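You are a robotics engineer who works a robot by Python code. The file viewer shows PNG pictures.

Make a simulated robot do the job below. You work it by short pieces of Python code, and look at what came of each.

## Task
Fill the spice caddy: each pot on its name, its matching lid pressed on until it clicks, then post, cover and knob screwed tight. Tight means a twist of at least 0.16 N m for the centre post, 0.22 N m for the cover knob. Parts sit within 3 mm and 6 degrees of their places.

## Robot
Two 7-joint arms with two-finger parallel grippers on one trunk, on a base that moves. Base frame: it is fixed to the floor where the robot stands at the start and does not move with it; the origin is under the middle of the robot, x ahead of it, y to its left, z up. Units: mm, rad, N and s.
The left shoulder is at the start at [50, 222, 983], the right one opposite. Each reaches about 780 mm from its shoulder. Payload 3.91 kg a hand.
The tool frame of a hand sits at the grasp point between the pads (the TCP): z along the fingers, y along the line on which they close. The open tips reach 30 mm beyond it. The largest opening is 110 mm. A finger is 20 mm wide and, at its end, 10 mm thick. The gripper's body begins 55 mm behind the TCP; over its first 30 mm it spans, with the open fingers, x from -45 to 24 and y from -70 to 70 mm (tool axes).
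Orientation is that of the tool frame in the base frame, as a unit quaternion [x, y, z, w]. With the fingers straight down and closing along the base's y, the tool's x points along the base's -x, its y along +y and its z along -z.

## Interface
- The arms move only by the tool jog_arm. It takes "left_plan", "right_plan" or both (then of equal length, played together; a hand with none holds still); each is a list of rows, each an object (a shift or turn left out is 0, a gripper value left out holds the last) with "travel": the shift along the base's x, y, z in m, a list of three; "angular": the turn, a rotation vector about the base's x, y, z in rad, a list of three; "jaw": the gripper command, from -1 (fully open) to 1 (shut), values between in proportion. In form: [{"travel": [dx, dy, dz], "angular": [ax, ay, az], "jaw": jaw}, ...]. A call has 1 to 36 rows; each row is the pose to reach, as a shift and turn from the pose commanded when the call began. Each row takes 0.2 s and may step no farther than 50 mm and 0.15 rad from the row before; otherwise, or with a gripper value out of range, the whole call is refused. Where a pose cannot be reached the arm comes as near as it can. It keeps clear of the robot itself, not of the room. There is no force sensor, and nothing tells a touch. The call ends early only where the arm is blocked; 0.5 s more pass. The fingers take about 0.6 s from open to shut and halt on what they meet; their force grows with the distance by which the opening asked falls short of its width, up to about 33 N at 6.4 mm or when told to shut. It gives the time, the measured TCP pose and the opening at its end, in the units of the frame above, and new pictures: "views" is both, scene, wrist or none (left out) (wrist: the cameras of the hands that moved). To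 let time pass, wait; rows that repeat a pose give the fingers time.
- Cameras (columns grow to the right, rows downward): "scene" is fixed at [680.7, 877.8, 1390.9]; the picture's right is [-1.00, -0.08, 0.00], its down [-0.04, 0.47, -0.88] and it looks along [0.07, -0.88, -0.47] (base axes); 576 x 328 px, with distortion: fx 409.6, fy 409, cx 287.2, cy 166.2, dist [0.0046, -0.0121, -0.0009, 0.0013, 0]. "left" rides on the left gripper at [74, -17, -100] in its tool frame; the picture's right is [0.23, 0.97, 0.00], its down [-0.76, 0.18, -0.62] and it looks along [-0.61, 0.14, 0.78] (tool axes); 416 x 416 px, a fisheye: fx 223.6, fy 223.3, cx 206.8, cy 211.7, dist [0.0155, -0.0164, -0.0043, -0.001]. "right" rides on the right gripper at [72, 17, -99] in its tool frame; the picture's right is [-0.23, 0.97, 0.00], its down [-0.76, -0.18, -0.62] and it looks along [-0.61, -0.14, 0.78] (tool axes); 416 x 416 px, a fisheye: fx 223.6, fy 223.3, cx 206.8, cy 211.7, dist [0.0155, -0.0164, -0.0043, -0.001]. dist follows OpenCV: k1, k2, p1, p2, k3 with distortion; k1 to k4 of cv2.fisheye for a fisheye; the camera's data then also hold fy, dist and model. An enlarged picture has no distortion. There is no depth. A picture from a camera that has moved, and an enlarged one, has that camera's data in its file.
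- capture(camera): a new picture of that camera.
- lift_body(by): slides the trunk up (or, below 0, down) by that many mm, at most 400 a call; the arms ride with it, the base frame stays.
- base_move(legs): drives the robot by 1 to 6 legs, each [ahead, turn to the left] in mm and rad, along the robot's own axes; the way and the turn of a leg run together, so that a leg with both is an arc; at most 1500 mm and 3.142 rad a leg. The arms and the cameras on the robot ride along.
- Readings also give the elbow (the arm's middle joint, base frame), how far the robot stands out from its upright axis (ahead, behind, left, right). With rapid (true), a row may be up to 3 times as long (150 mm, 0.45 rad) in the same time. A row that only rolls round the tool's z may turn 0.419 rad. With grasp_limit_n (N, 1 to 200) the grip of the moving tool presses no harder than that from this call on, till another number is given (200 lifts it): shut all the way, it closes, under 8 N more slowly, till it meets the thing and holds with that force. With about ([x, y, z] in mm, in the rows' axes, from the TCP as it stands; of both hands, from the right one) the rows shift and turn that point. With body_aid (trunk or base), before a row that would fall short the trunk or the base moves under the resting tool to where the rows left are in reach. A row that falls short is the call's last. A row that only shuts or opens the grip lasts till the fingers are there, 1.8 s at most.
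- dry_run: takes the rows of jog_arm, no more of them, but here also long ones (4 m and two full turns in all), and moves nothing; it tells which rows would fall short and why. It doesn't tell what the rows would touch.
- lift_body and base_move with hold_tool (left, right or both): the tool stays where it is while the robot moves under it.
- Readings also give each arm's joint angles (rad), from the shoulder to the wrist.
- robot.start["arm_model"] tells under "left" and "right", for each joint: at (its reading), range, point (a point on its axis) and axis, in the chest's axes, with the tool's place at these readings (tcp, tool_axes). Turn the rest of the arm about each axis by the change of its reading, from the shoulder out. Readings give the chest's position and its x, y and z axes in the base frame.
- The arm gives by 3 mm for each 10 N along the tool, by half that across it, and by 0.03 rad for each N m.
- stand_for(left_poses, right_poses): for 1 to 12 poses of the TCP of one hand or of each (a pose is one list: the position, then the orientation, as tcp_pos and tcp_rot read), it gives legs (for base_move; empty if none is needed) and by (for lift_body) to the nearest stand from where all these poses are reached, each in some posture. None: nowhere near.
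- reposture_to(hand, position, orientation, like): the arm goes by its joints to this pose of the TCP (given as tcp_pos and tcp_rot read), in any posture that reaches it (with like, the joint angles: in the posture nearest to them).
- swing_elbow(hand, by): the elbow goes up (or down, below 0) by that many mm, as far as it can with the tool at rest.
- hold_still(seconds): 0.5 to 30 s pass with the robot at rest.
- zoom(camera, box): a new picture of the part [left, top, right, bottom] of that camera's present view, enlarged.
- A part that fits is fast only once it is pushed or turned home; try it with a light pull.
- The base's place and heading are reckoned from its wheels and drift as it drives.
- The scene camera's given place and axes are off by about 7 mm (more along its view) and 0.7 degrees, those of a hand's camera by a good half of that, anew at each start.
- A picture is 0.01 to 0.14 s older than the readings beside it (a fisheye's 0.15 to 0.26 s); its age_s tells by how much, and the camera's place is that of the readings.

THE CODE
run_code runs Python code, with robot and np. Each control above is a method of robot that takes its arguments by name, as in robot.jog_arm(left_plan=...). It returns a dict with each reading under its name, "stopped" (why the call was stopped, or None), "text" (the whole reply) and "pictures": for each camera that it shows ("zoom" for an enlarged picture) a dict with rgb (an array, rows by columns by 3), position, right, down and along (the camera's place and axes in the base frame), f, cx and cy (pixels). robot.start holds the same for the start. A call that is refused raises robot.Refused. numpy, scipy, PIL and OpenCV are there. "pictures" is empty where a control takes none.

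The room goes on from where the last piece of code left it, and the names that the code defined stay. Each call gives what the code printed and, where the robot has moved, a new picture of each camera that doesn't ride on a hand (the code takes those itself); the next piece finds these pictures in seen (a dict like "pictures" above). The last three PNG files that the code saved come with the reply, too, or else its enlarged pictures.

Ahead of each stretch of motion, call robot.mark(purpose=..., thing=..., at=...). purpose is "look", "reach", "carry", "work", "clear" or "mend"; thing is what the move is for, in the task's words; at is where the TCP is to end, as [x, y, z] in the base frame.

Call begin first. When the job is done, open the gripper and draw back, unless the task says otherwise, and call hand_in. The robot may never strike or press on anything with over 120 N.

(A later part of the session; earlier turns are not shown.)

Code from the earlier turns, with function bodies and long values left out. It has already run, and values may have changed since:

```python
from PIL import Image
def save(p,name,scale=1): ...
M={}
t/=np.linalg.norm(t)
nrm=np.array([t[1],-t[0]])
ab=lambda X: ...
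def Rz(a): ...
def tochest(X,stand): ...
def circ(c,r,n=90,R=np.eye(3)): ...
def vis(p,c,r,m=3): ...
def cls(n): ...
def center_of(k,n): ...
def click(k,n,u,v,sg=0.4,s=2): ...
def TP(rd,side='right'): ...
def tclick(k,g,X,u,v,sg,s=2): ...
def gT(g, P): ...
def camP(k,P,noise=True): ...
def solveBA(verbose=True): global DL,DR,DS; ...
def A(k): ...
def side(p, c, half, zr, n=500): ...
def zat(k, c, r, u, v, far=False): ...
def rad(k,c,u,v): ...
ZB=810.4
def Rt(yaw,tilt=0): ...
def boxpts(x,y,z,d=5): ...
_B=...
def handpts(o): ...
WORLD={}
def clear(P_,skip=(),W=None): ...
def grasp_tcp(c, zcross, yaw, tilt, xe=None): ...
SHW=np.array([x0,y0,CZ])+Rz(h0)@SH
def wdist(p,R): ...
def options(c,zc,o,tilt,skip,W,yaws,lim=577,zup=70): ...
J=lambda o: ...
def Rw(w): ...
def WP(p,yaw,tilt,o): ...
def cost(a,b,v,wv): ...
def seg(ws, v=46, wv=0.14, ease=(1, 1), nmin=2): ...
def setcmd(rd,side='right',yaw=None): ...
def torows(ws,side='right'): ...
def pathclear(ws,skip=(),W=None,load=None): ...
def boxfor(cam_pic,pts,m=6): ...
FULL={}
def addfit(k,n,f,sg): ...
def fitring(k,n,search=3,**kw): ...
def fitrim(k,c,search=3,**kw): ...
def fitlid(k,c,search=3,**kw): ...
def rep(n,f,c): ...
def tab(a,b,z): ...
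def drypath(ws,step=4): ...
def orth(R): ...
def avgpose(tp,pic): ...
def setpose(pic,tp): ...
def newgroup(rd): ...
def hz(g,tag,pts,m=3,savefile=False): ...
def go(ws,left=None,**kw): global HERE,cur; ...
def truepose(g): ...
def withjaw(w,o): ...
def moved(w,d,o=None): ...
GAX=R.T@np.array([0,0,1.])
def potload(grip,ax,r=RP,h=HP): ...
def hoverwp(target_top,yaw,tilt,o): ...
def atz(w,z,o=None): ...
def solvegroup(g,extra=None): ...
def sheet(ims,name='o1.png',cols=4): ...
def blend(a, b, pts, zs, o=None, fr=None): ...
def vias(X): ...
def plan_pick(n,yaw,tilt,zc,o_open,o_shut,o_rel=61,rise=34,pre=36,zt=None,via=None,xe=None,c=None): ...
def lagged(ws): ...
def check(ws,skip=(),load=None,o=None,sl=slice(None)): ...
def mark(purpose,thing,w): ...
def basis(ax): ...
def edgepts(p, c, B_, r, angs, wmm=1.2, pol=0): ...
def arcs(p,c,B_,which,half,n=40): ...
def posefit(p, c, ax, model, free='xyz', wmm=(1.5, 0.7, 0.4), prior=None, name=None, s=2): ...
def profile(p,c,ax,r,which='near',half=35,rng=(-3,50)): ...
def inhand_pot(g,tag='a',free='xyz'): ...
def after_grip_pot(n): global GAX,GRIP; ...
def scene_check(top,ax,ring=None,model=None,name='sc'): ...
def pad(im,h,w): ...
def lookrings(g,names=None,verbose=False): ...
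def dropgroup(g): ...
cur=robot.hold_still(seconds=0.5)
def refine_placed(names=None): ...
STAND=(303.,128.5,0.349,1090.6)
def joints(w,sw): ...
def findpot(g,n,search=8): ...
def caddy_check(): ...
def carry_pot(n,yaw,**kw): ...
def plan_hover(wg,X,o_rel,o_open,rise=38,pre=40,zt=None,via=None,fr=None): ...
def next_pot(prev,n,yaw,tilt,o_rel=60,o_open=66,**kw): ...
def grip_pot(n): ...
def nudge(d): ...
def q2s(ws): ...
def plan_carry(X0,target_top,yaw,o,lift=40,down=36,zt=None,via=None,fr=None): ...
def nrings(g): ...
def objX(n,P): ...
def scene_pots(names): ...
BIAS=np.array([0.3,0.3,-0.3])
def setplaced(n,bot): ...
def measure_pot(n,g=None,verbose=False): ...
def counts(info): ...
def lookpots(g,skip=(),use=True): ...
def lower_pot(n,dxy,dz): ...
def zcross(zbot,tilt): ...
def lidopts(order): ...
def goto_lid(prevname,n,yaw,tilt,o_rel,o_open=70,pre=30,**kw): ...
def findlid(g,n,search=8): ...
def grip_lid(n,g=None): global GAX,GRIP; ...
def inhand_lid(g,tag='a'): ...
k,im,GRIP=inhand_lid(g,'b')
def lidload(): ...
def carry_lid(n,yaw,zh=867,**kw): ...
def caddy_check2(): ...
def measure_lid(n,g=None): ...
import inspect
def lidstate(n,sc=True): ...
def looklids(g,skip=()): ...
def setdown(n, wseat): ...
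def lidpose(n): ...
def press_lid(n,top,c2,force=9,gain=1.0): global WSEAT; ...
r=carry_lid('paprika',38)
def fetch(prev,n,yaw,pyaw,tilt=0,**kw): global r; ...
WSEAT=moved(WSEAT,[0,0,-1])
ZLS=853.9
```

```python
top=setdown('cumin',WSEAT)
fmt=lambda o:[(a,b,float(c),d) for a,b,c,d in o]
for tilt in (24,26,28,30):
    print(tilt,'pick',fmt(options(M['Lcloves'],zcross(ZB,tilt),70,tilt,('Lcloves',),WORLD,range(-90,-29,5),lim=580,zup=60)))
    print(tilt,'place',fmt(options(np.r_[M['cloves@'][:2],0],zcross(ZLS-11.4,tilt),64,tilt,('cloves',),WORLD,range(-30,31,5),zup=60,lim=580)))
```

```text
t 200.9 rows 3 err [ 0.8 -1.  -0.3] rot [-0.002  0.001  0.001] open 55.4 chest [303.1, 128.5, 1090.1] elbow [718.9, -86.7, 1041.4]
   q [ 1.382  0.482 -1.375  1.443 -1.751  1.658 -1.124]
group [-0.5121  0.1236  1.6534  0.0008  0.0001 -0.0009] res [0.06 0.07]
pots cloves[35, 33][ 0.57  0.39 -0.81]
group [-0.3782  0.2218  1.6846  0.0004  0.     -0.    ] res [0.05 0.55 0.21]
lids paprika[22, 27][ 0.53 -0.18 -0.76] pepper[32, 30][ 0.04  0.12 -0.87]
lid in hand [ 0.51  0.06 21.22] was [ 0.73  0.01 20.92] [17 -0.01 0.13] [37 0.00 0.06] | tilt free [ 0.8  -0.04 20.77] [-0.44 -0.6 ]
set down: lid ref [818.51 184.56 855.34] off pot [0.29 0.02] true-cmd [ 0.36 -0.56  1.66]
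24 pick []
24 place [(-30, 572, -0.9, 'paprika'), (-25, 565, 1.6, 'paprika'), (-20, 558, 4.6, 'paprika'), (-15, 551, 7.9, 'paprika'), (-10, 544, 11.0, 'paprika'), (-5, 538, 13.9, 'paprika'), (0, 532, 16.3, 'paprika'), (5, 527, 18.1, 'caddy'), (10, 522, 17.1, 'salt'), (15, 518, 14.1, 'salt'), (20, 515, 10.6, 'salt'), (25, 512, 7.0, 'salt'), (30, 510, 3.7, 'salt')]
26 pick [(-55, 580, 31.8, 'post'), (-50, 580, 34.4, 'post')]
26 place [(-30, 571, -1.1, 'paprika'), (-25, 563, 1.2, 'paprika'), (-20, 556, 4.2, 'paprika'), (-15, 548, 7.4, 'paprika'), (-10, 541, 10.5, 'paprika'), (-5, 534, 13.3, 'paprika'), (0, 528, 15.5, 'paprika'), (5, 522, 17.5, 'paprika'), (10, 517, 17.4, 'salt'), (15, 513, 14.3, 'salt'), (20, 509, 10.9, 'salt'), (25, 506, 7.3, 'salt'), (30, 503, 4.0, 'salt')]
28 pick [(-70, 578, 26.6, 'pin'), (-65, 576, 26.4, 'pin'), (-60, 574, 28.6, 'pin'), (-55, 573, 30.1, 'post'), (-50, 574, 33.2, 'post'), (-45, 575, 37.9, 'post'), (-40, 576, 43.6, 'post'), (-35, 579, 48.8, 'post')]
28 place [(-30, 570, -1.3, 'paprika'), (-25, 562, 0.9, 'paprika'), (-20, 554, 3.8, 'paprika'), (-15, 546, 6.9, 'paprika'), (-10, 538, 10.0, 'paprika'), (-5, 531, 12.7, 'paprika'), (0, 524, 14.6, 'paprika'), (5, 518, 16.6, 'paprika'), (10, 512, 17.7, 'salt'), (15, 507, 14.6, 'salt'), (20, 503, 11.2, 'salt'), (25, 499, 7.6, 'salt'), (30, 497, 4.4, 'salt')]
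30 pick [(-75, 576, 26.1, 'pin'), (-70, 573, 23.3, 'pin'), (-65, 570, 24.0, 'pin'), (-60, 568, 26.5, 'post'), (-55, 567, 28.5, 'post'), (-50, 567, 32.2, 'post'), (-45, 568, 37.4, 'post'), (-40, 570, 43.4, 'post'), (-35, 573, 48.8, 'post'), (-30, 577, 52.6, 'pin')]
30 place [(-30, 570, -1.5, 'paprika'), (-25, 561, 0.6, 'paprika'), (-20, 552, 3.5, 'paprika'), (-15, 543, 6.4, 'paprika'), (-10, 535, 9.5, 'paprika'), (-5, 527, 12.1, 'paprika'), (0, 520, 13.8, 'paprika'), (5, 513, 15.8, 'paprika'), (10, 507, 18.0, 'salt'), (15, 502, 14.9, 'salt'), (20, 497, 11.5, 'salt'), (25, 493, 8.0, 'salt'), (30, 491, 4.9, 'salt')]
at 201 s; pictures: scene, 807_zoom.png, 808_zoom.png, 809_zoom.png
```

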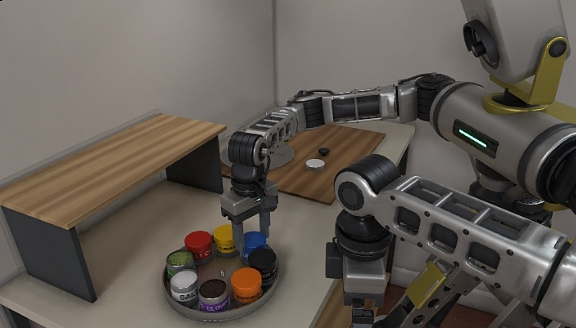

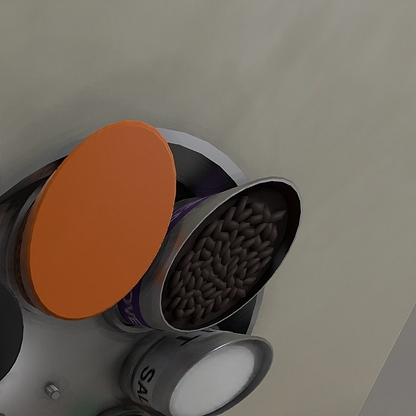

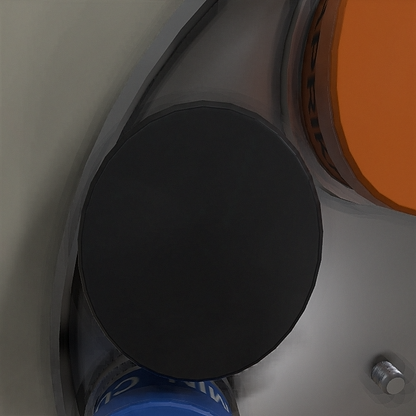

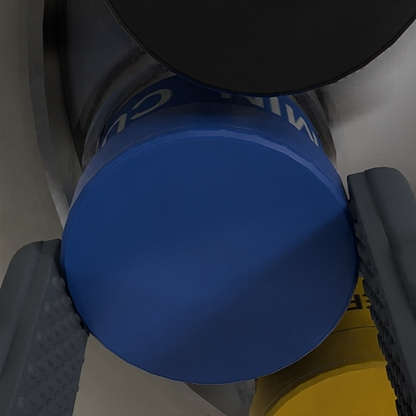

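```python
M['cumin#'][:2]=[818.45,184.35]
tilt,yaw=28,-52
p,_=grasp_tcp(M['Lcloves'],zcross(ZB,tilt),np.radians(yaw),np.radians(tilt));wg=WP(p-BIAS,yaw,tilt,70);print(wg, ab(M['Lcloves']), ab(M['post']),[ab(v) for v in vias(M['Lcloves'])])
for via in (None,[tab(745,250,0),tab(760,-60,0),tab(800,-215,0)]):
    ws=plan_hover(wg,M['Lcloves'],64,70,pre=30,via=via)
    check(ws+[moved(wg,[0,0,14]),wg])
    W3={k:WORLD[k] for k in('post','pin','hub','cover','knob')}
    print([round(float(clear(handpts(70)@Rw(w).T+w[:3],(),W3)[0])) for w in ws])
    print(np.array([np.r_[ab(w[:3]),w[2],np.degrees(w[3:5])] for w in ws]).round(0)[8:])
print(_B.min(0),_B.max(0))
```

```text
[ 820.48 -589.74  843.48   -0.91    0.49   70.  ] [ 984.5  -269.17] [ 987.12 -143.04] [array([745., 250.]), array([ 852.78, -114.58])]
rows 28 clear (3.3, 'cumin', 3) reach 327..573
every row is in reach
[139, 139, 139, 136, 131, 124, 116, 108, 98, 88, 79, 86, 80, 77, 77, 77, 77, 79, 59, 42, 43, 42, 40, 41, 41, 41]
[[ 747.  241.  935.  -45.    8.]
 [ 759.  198.  935.  -45.   10.]
 [ 770.  156.  935.  -46.   11.]
 [ 781.  114.  935.  -47.   13.]
 [ 793.   71.  935.  -47.   14.]
 [ 805.   29.  935.  -48.   16.]
 [ 818.  -13.  935.  -48.   17.]
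 [ 832.  -54.  935.  -49.   19.]
 [ 846.  -96.  935.  -49.   20.]
 [ 863. -136.  933.  -50.   22.]
 [ 886. -172.  924.  -50.   24.]
 [ 913. -204.  910.  -51.   25.]
 [ 941. -233.  893.  -51.   26.]
 [ 963. -253.  880.  -52.   27.]
 [ 974. -263.  874.  -52.   28.]
 [ 975. -264.  873.  -52.   28.]
 [ 975. -264.  873.  -52.   28.]
 [ 975. -264.  873.  -52.   28.]]
rows 30 clear (3.3, 'cumin', 3) reach 292..573
every row is in reach
[139, 139, 139, 135, 128, 119, 111, 105, 99, 96, 97, 100, 90, 79, 71, 72, 77, 91, 119, 143, 121, 98, 75, 52, 42, 41, 41, 41]
[[ 746.  240.  935.  -45.    7.]
 [ 750.  197.  935.  -45.    9.]
 [ 751.  153.  935.  -46.   10.]
 [ 751.  109.  935.  -46.   11.]
 [ 750.   65.  935.  -47.   13.]
 [ 751.   21.  935.  -47.   14.]
 [ 754.  -22.  935.  -48.   16.]
 [ 761.  -66.  935.  -48.   17.]
 [ 771. -108.  935.  -49.   18.]
 [ 781. -151.  935.  -49.   20.]
 [ 793. -193.  935.  -50.   21.]
 [ 811. -233.  933.  -50.   23.]
 [ 847. -254.  922.  -51.   25.]
 [ 887. -264.  907.  -51.   26.]
 [ 928. -266.  892.  -52.   27.]
 [ 959. -265.  880.  -52.   28.]
 [ 973. -264.  874.  -52.   28.]
 [ 975. -264.  873.  -52.   28.]
 [ 975. -264.  873.  -52.   28.]
 [ 975. -264.  873.  -52.   28.]]
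[ -48.  -70. -230.] [102.  70. -55.]
at 201 s; pictures: scene
```

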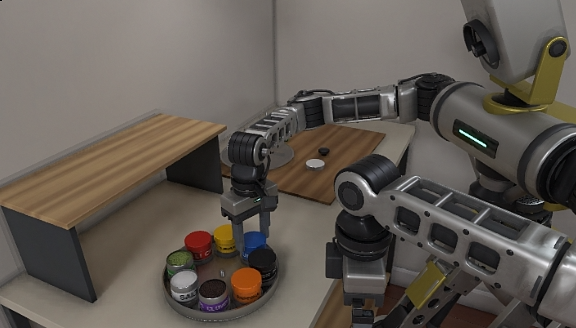

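```python
ok=goto_lid('cumin lid','cloves',-52,28,64)
if ok:
    g=newgroup(cur);c2,k,im=findlid(g,'cloves');save(FULL[g],'full.png',2);Image.fromarray(im).save('o1.png')
    GP2=g;kp2=hz(g,'post',np.vstack([circ(np.r_[M['post'][:2],810],22),circ(np.r_[M['post'][:2],896],12)]),savefile=True)
```

```text
rows 28 clear (3.3, 'cumin', 3) reach 327..573
every row is in reach
t 201.6 rows 1 err [ 0.7  1.3 -1.6] rot [-0.002  0.001  0.001] open 64.4 chest [303.2, 128.7, 1090.0] elbow [718.6, -86.0, 1043.2]
   q [ 1.382  0.478 -1.377  1.44  -1.751  1.656 -1.124]
t 206.7 rows 25 err [0.1 0.4 0.1] rot [-0.001  0.002  0.   ] open 69.6 chest [303.5, 129.3, 1092.0] elbow [547.3, -335.9, 1084.5]
   q [ 1.312  1.564 -1.607  0.611 -1.494  0.935 -2.794]
cloves lid seen [ 827.57 -598.44  822.99] d [ 0.3  -0.68  1.13] [34 -0.02 0.06] [38 -0.00 0.05] | plane fit [ 0.97 -1.87  0.  ] 28.70098134863974
at 207 s; pictures: scene, full.png, o1.png, p71post.png
```

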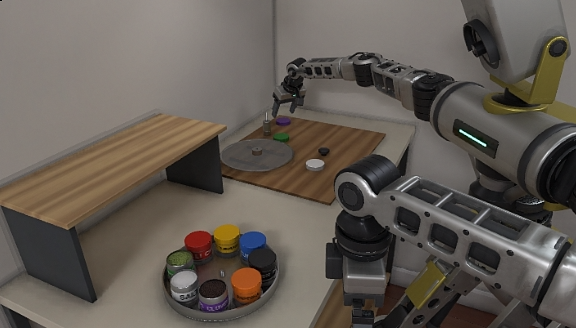

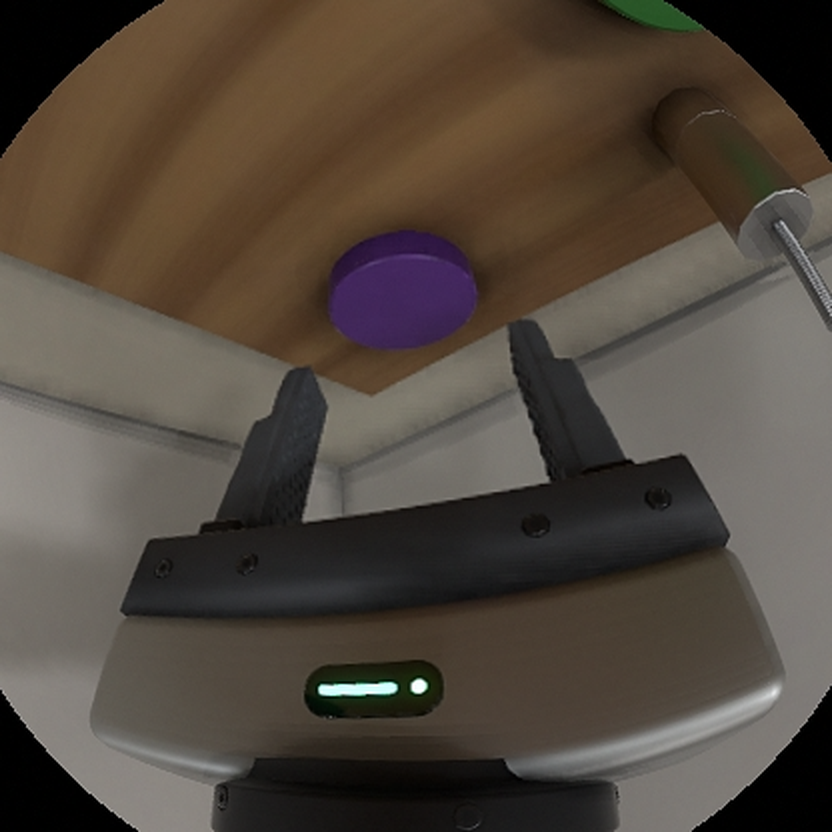

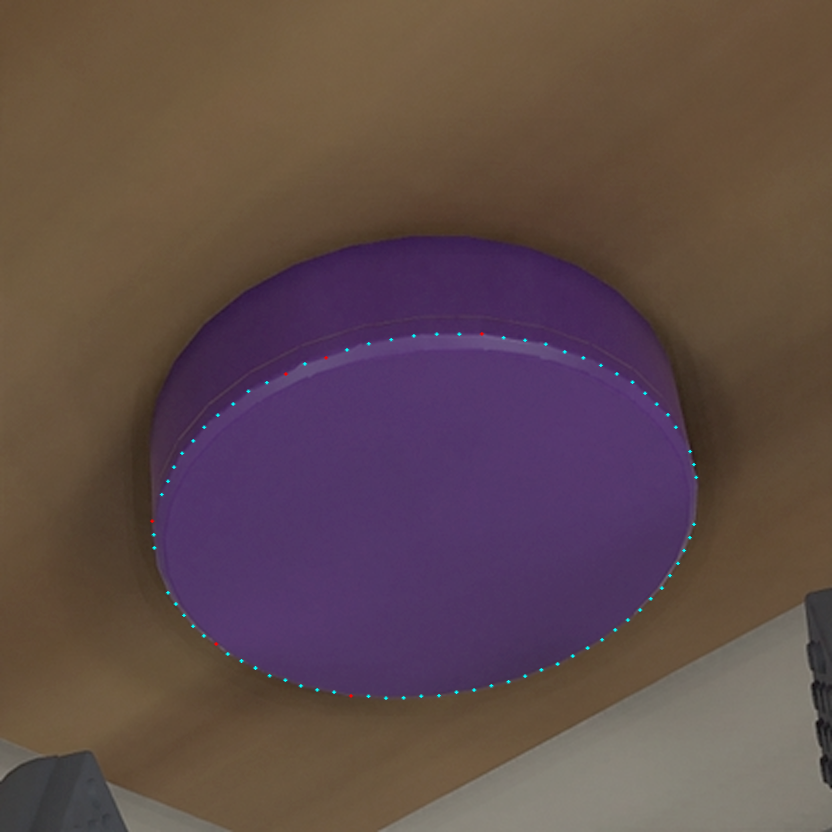

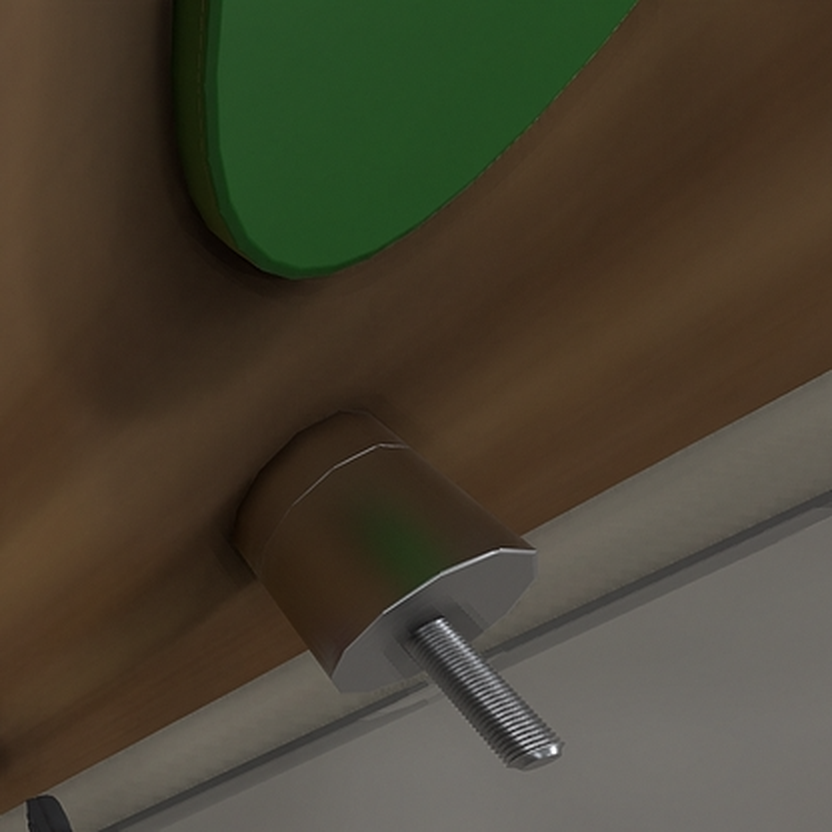

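```python
g=grip_lid('cloves',g);print(g,GRIP,GAX)
ws=plan_carry(M['Lcloves'],np.r_[M['cloves@'][:2],867],5,44,lift=50,down=24,zt=930)
check(ws,load=lidload(),o=56)
print([(round(float(c[0])),c[1]) for c in [clear(np.vstack([handpts(56),lidload()])@Rw(w).T+w[:3]) for w in ws]])
print(np.array([np.r_[ab(w[:3]),w[2],np.degrees(w[3:5])] for w in ws]).round(0))
```

```text
cloves lid seen [ 827.58 -598.44  822.99] d [ 0.31 -0.68  1.13] [34 -0.01 0.05] [39 0.00 0.05] | plane fit [ 0.98 -1.89  0.  ] 28.70987104798505
descend [  0.96  -1.39 -30.82]
t 207.7 rows 4 err [ 1.2  1.1 -1.3] rot [-0.003  0.     0.002] open 69.6 chest [303.5, 129.3, 1092.0] elbow [561.8, -328.4, 1073.5]
   q [ 1.19   1.494 -1.669  0.511 -1.3    0.845 -2.857]
t 208.3 rows 1 err [ 1.   0.9 -1.2] rot [-0.003  0.002 -0.   ] open 55.0 chest [303.5, 129.2, 1092.0] elbow [561.8, -328.4, 1073.5]
   q [ 1.19   1.496 -1.669  0.511 -1.3    0.845 -2.855]
lid in hand [ 1.98  0.13 21.67] was [ 1.48  0.03 22.46] [25 0.01 0.09] [27 -0.00 0.05] | tilt free [ 1.41 -0.01 22.69] [-0.01  0.5 ]
p72 [ 1.98  0.13 21.67] [-0.47 -0.   -0.88]
rows 31 clear (4.8, 'cloves', 59) reach 268..574
every row is in reach
[(36, 'post'), (38, 'pin'), (52, 'pin'), (54, 'pin'), (50, 'post'), (49, 'pin'), (67, 'pin'), (76, 'cover'), (72, 'cover'), (72, 'cover'), (72, 'cover'), (72, 'cover'), (72, 'cover'), (75, 'cover'), (90, 'cover'), (116, 'shelf'), (127, 'shelf'), (110, 'turmeric'), (71, 'cumin'), (42, 'cumin'), (38, 'turmeric'), (35, 'turmeric'), (32, 'pepper'), (29, 'paprika'), (26, 'paprika'), (26, 'paprika'), (13, 'paprika'), (7, 'paprika'), (5, 'cloves'), (5, 'cloves'), (5, 'cloves')]
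[[ 977. -265.  849.  -52.   28.]
 [ 977. -265.  865.  -52.   28.]
 [ 977. -265.  893.  -52.   28.]
 [ 964. -253.  897.  -51.   28.]
 [ 941. -231.  905.  -49.   28.]
 [ 910. -201.  916.  -47.   28.]
 [ 882. -167.  925.  -44.   28.]
 [ 859. -130.  930.  -41.   28.]
 [ 843.  -88.  930.  -38.   28.]
 [ 829.  -47.  930.  -36.   28.]
 [ 815.   -4.  930.  -33.   28.]
 [ 802.   38.  930.  -30.   28.]
 [ 790.   81.  930.  -28.   28.]
 [ 778.  124.  930.  -25.   28.]
 [ 767.  167.  930.  -22.   28.]
 [ 755.  209.  930.  -20.   28.]
 [ 744.  252.  930.  -17.   28.]
 [ 734.  296.  930.  -14.   28.]
 [ 725.  339.  928.  -11.   28.]
 [ 717.  383.  927.   -9.   28.]
 [ 710.  426.  924.   -6.   28.]
 [ 704.  470.  921.   -3.   28.]
 [ 699.  514.  918.   -1.   28.]
 [ 695.  558.  915.    2.   28.]
 [ 691.  591.  913.    4.   28.]
 [ 690.  609.  911.    5.   28.]
 [ 690.  609.  898.    5.   28.]
 [ 690.  609.  890.    5.   28.]
 [ 690.  609.  887.    5.   28.]
 [ 690.  609.  887.    5.   28.]
 [ 690.  609.  887.    5.   28.]]
at 208 s; pictures: scene, o1.png
```

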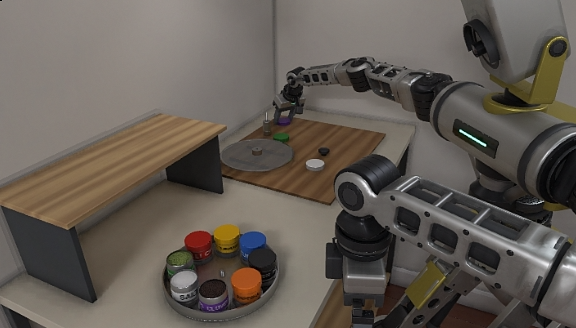

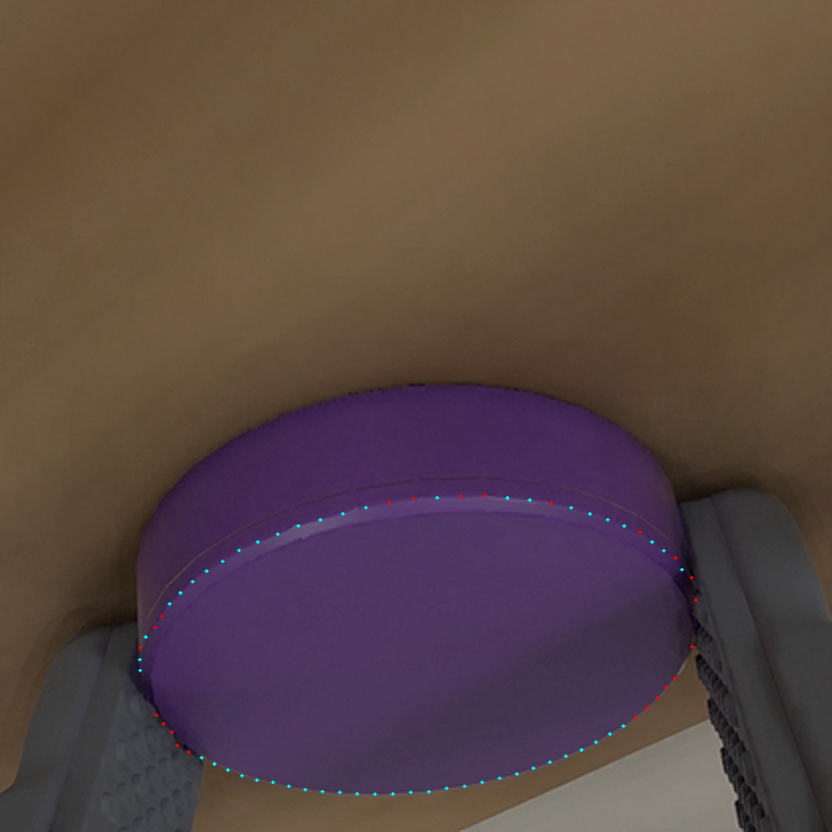

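```python
r=carry_lid('cloves',5,zt=930);print(r)
```

```text
rows 31 clear (4.8, 'cloves', 59) reach 268..574
every row is in reach
caddy wall [-0.32  0.42] [11 -0.15 0.15] [19 0.01 0.13] pots moved [0.5 0.3 0.3 0.5 1.1 0.3]
t 214.8 rows 31 err [ 0.5  1.2 -2.5] rot [ 0.007 -0.002  0.001] open 55.0 chest [303.7, 128.4, 1093.0] elbow [702.3, 40.7, 1056.5]
   q [ 1.442  0.058 -1.504  1.117 -2.19   1.443 -1.796]
pots
group [-0.0283  0.4599  0.2145 -0.0006 -0.0001  0.0005] res [0.13 0.09 0.21 0.13]
lids turmeric[20, 23][-2.32  2.95  1.35] paprika[24, 40][ 0.51 -0.19 -0.27] pepper[24, 20][-0.42  0.45  0.42]
group [ 0.0297  0.397   0.1604 -0.0007 -0.0002  0.0002] res [0.12 0.21 0.15]
lid in hand [ 1.89  0.09 21.96] was [ 1.98  0.13 21.67] [29 -0.01 0.09] [25 0.01 0.09] | tilt free [ 0.89 -0.28 23.65] [-0.73 -0.43]
own pot [0.16 0.45 0.  ] [26 0.02 0.04] [20 -0.01 0.04]
lid ref [868.04 330.59 865.84] off pot [-0.41  1.5 ] axis [-0.08 -0.46] true-cmd [-0.07  1.58 -1.49]
scene says [0.19 1.08 0.01] [19 0.03 0.13] [20 -0.05 0.11] [12 -0.14 0.14]
('p73', array([868.04, 330.59, 865.84]), array([868.62, 329.62, 851.7 ]))
at 215 s; pictures: scene, cd.png, sc.png, o1.png
```

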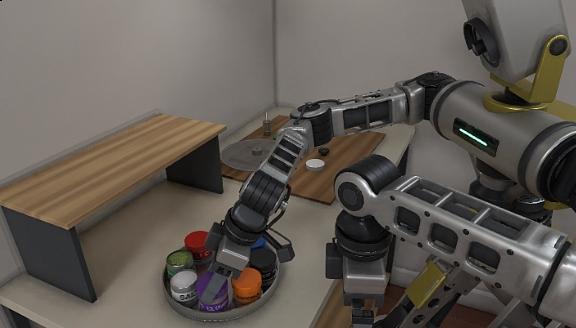

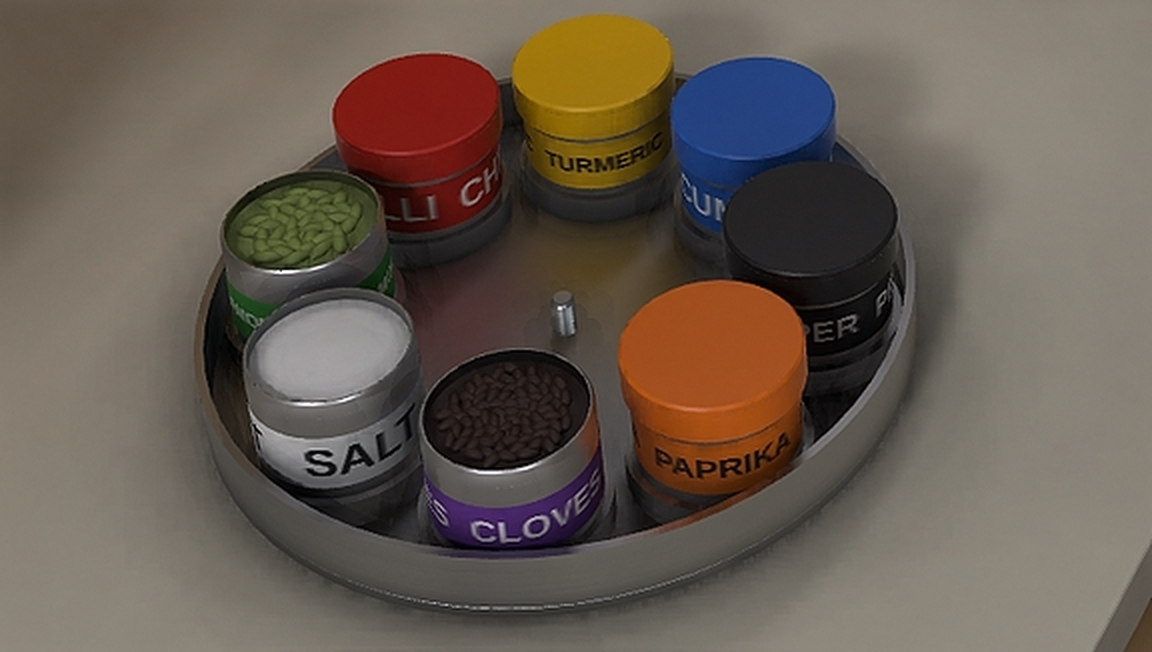

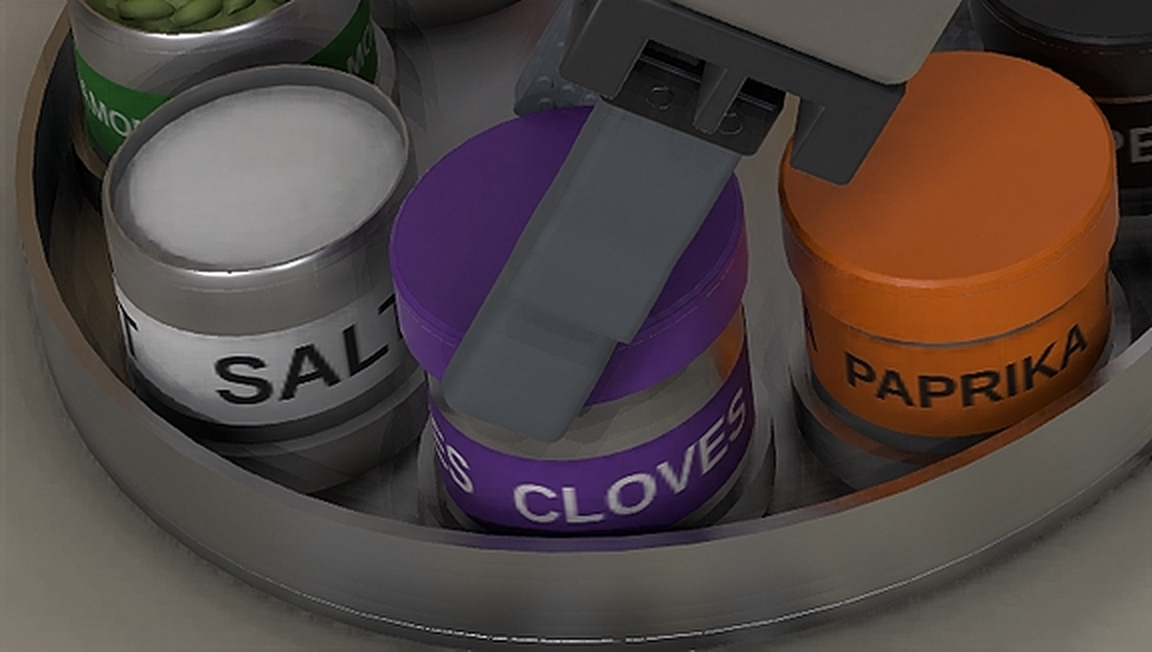

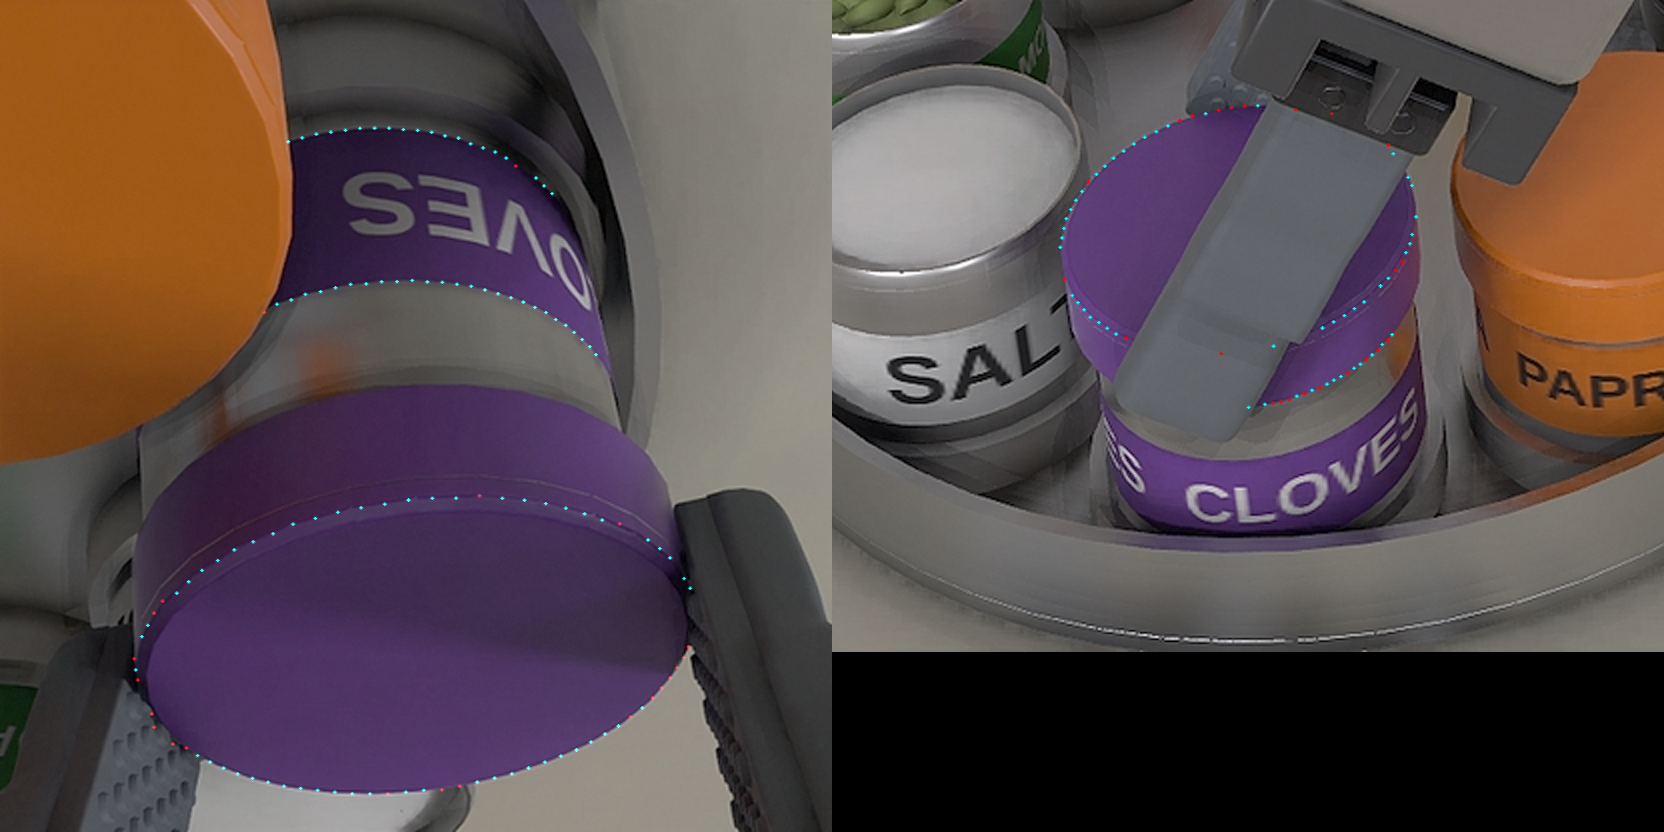

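```python
src=inspect.getsource(press_lid).replace("w=lambda h:moved(WSEAT,[0,0,h])","zt_=Rw(HERE)[:,2];cf=np.array([0,0,-1.])-zt_*zt_[2];cf=cf/cf[2];w=lambda h:moved(WSEAT,cf*h if h<0 else [0,0,h]);print('give',cf)")
exec(src);PRESS_SRC=src
print(press_lid('cloves',r[1],r[2],force=8.3))
```

```text
give [-0.23 -0.02  1.  ]
correction [ 0.51 -1.19] dz -11.940328125393648
t 215.8 rows 4 err [-0.2 -0.  -2.4] rot [ 0.005 -0.003  0.001] open 55.0 chest [303.7, 128.4, 1093.0] elbow [702.8, 37.6, 1050.1]
   q [ 1.429  0.065 -1.511  1.121 -2.197  1.431 -1.791]
t 216.9 rows 5 err [-0.8 -0.2  7.9] rot [ 0.001 -0.007  0.001] open 55.0 chest [302.0, 127.7, 1094.4] elbow [700.1, 41.2, 1050.3]
   q [ 1.424  0.056 -1.518  1.103 -2.203  1.421 -1.794]
pots
group [-0.5061 -0.2683 -0.96   -0.0001 -0.      0.0002] res [0.2  0.13]
lids paprika[28, 34][ 0.61 -0.19 -0.34] pepper[23, 18][-0.56  0.87  0.61]
lid in hand [ 1.77 -0.16 21.99] was [ 1.98  0.13 21.67] [21 -0.01 0.10] [33 0.01 0.06] | tilt free [ 1.4  -0.09 22.64] [-0.52  0.07]
lid ref [869.76 328.42 854.25] off pot [ 1.3  -0.76] true-cmd [-1.31  0.79  7.32]
t 217.9 rows 4 err [1.2 2.  0.4] rot [ 0.005 -0.004  0.002] open 55.0 chest [302.6, 128.7, 1093.0] elbow [704.7, 39.1, 1053.9]
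   q [ 1.433  0.063 -1.513  1.117 -2.194  1.429 -1.792]
pots
group [-1.1076 -0.6018 -0.6465 -0.0001 -0.0001 -0.0003] res [0.42 0.29 0.19 0.26]
lids paprika[30, 32][ 0.29  0.05 -0.33] pepper[24, 17][-0.91  1.09  0.55]
lid in hand [ 1.55 -0.31 22.47] was [ 1.98  0.13 21.67] [23 0.00 0.11] [33 0.00 0.05] | tilt free [ 1.82 -0.15 22.01] [-0.01 -0.15]
lid ref [869.76 328.55 857.83] off pot [ 1.29 -0.63] true-cmd [ 0.23  1.12 -0.85]
True
at 218 s; pictures: scene, sc1.png, o1.png, o2.png
```

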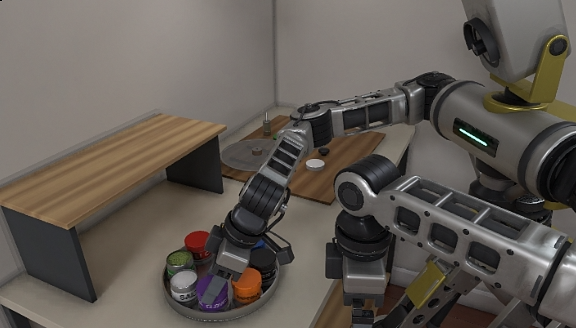

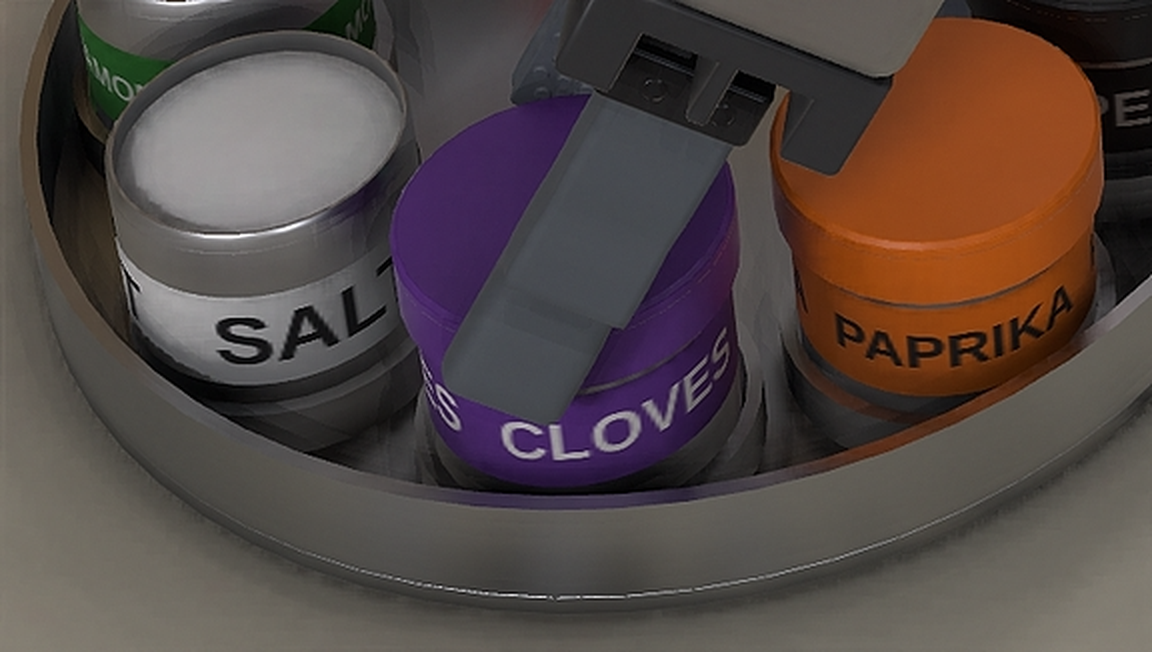

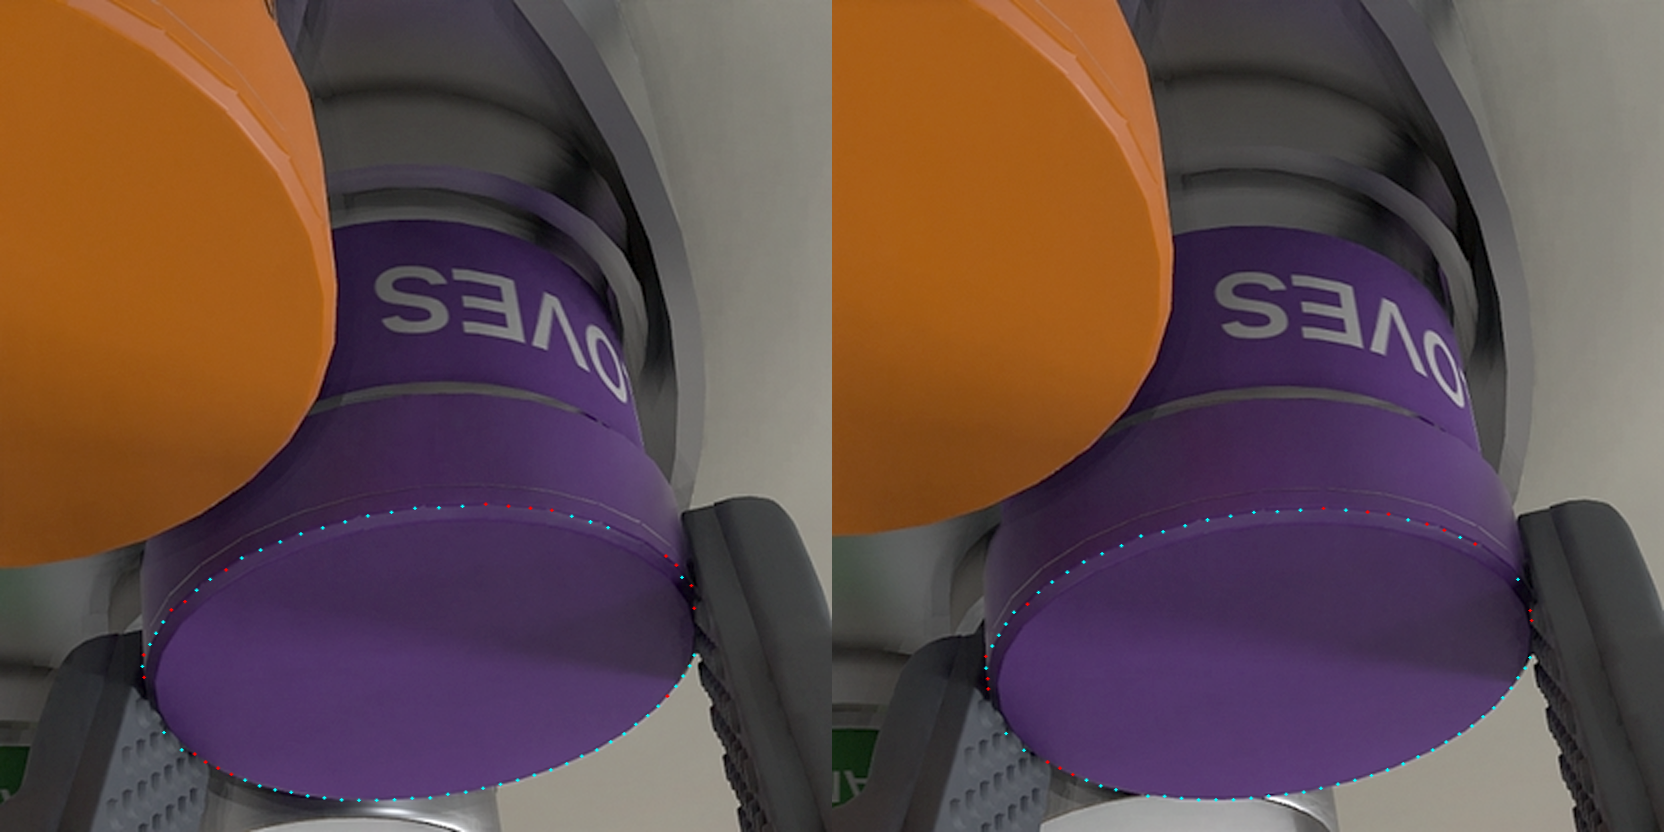

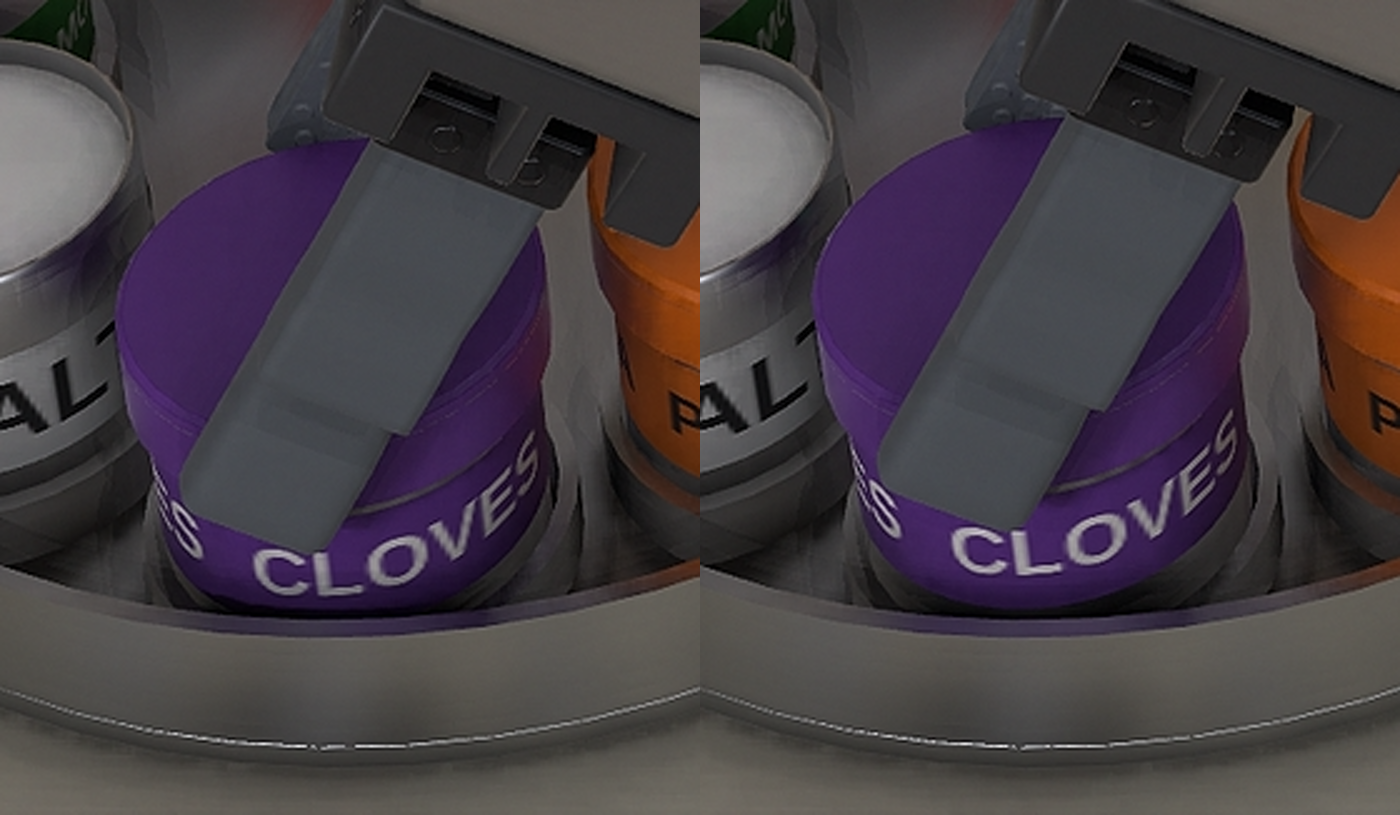

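```python
WSEAT=moved(WSEAT,[-.6,.3,-.3])
top=setdown('cloves',WSEAT)
print([ (k,np.round(v,1)) for k,v in M.items() if 'cloves' in k])
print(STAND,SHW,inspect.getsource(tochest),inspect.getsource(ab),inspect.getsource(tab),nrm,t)
SHW0=SHW.copy()
def shw(h): return np.r_[np.array([303,128.3])+Rz(h)[:2,:2]@np.array([50,-222.]),1092]
print(shw(.349))
for dh in (8,10,12,14,16,20):
    SHW=shw(.349+np.radians(dh));print('turn',dh,SHW)
    for n,yaws in (('salt',range(-65,-19,5)),('cardamom',range(-110,-59,5))):
        for tl in (0,4,8,12):
            o=fmt(options(np.r_[M[n+'@'][:2],0],zcross(ZLS-11.4,tl),64,tl,(n,),WORLD,yaws,zup=30,lim=575));o=[x for x in o if x[2]>9]
            if o: print('  ',n,tl,o);break
    for tl in range(0,20):
        o=fmt(options(M['post'],835,60,tl,('post','pin'),WORLD,range(-70,-29,5),lim=574,zup=60))
        if o: print('   post',tl,o);break
    for tl in range(0,20):
        o=fmt(options(M['Lcardamom'],812,70,tl,('Lcardamom',),WORLD,range(-120,-29,10),lim=574,zup=60))
        if o: print('   Lcard',tl,o);break
SHW=SHW0
```

```text
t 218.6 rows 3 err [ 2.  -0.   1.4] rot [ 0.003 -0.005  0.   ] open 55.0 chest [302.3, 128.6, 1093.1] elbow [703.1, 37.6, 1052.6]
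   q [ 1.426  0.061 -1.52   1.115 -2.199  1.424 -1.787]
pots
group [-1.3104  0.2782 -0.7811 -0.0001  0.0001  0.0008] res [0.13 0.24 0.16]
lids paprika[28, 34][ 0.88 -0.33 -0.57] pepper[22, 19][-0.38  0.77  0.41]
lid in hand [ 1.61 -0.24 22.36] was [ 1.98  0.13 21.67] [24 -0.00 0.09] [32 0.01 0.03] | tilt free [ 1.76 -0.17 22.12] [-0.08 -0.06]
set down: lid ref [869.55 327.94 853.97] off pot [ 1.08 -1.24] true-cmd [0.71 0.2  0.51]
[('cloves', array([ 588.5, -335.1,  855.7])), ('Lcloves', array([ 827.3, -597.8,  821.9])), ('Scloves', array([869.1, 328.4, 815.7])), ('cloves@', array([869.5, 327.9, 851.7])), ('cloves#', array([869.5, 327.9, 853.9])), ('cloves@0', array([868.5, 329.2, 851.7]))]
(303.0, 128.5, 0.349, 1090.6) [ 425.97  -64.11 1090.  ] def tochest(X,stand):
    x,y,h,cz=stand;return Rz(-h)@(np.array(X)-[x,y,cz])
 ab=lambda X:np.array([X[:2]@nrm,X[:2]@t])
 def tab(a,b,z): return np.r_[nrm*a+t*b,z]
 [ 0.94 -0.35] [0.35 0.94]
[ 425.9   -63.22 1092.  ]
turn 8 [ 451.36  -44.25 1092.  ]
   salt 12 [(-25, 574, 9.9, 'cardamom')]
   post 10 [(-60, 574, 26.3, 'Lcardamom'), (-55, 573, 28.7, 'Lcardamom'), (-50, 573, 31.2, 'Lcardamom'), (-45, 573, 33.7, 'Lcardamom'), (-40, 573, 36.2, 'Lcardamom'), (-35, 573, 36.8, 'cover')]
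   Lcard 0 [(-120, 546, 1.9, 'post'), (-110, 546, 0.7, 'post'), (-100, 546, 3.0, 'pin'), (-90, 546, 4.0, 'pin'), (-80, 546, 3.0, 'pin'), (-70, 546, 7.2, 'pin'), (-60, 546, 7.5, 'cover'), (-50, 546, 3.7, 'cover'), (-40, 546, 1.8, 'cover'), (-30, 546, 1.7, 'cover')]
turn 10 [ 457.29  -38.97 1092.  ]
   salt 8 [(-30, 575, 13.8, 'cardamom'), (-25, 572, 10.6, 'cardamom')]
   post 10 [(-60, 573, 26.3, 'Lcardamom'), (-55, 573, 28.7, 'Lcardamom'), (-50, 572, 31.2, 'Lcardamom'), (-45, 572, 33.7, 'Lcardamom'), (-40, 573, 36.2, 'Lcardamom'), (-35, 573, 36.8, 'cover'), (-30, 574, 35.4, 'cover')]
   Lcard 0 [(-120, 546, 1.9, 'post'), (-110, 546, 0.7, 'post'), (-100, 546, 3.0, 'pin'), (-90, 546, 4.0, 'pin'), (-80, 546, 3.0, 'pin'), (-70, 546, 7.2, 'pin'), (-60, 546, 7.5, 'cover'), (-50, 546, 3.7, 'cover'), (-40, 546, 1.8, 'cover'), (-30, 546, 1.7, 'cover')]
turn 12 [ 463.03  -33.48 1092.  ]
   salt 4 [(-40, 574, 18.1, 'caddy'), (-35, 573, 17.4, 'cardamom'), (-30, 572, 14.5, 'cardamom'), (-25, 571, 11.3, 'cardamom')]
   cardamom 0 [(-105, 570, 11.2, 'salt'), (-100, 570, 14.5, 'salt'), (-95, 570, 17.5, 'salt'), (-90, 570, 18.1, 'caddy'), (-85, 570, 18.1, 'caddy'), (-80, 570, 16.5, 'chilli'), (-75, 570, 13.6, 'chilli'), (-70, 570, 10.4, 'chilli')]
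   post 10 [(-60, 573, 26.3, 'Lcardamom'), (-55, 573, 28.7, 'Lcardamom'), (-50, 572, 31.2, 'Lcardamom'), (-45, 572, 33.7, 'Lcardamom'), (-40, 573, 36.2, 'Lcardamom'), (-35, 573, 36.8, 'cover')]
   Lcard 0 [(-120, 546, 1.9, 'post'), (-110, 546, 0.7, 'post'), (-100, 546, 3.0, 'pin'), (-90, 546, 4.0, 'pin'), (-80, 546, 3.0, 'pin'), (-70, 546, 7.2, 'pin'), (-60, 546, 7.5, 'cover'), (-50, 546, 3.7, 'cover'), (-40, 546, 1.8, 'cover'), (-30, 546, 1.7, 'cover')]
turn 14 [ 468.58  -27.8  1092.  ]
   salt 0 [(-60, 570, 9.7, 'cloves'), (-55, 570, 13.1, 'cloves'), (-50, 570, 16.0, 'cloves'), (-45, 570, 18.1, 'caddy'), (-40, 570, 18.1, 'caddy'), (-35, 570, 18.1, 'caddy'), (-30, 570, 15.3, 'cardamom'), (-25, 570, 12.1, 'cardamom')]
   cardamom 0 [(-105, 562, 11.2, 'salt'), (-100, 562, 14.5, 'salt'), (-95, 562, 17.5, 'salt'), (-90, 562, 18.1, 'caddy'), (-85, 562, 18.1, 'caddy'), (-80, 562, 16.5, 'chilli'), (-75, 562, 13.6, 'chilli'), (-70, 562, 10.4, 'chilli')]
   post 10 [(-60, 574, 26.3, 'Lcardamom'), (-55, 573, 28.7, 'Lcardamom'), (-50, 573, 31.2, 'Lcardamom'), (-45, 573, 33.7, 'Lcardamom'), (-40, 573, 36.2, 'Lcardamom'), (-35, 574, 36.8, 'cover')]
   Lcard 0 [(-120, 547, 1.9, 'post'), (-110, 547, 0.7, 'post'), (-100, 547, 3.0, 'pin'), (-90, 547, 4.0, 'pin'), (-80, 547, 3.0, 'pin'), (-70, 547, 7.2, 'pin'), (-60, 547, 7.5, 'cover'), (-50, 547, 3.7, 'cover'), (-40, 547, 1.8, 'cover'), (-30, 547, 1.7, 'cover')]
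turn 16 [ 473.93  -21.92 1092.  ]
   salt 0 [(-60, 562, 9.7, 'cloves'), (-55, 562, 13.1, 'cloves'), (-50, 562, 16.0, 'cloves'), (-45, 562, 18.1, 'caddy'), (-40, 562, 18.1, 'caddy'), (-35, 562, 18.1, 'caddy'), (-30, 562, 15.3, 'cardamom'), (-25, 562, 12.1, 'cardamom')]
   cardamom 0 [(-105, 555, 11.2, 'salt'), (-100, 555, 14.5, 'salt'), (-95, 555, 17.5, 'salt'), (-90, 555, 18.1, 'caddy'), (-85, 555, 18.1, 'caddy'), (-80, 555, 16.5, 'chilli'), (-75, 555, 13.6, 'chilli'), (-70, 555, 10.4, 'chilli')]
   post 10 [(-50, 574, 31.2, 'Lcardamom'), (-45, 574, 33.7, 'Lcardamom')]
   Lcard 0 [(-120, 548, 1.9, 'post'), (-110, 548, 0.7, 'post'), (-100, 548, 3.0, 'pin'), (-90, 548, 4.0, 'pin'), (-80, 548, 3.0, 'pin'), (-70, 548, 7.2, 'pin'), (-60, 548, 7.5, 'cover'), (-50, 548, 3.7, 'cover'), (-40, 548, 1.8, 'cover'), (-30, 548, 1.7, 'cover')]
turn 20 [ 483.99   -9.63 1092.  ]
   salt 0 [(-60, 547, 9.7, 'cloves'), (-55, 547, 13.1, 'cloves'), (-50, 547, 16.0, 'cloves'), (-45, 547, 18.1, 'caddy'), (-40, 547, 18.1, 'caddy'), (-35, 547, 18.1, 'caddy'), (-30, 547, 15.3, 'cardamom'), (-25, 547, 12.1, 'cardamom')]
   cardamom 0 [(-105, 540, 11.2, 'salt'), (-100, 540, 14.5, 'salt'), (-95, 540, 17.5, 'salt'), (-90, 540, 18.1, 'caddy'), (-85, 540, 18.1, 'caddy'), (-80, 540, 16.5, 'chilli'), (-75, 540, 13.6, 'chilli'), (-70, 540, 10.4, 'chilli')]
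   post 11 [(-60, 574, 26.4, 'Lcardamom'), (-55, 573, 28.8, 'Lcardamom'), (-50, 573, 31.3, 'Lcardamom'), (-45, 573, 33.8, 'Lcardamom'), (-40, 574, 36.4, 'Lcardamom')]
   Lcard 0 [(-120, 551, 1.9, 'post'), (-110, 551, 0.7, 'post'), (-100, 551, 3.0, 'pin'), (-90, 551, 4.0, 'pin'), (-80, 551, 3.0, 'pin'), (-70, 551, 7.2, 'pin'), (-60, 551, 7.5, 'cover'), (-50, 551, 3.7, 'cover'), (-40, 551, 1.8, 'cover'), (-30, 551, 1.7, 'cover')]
at 219 s; pictures: scene, 871_zoom.png, 872_zoom.png, 873_zoom.png
```

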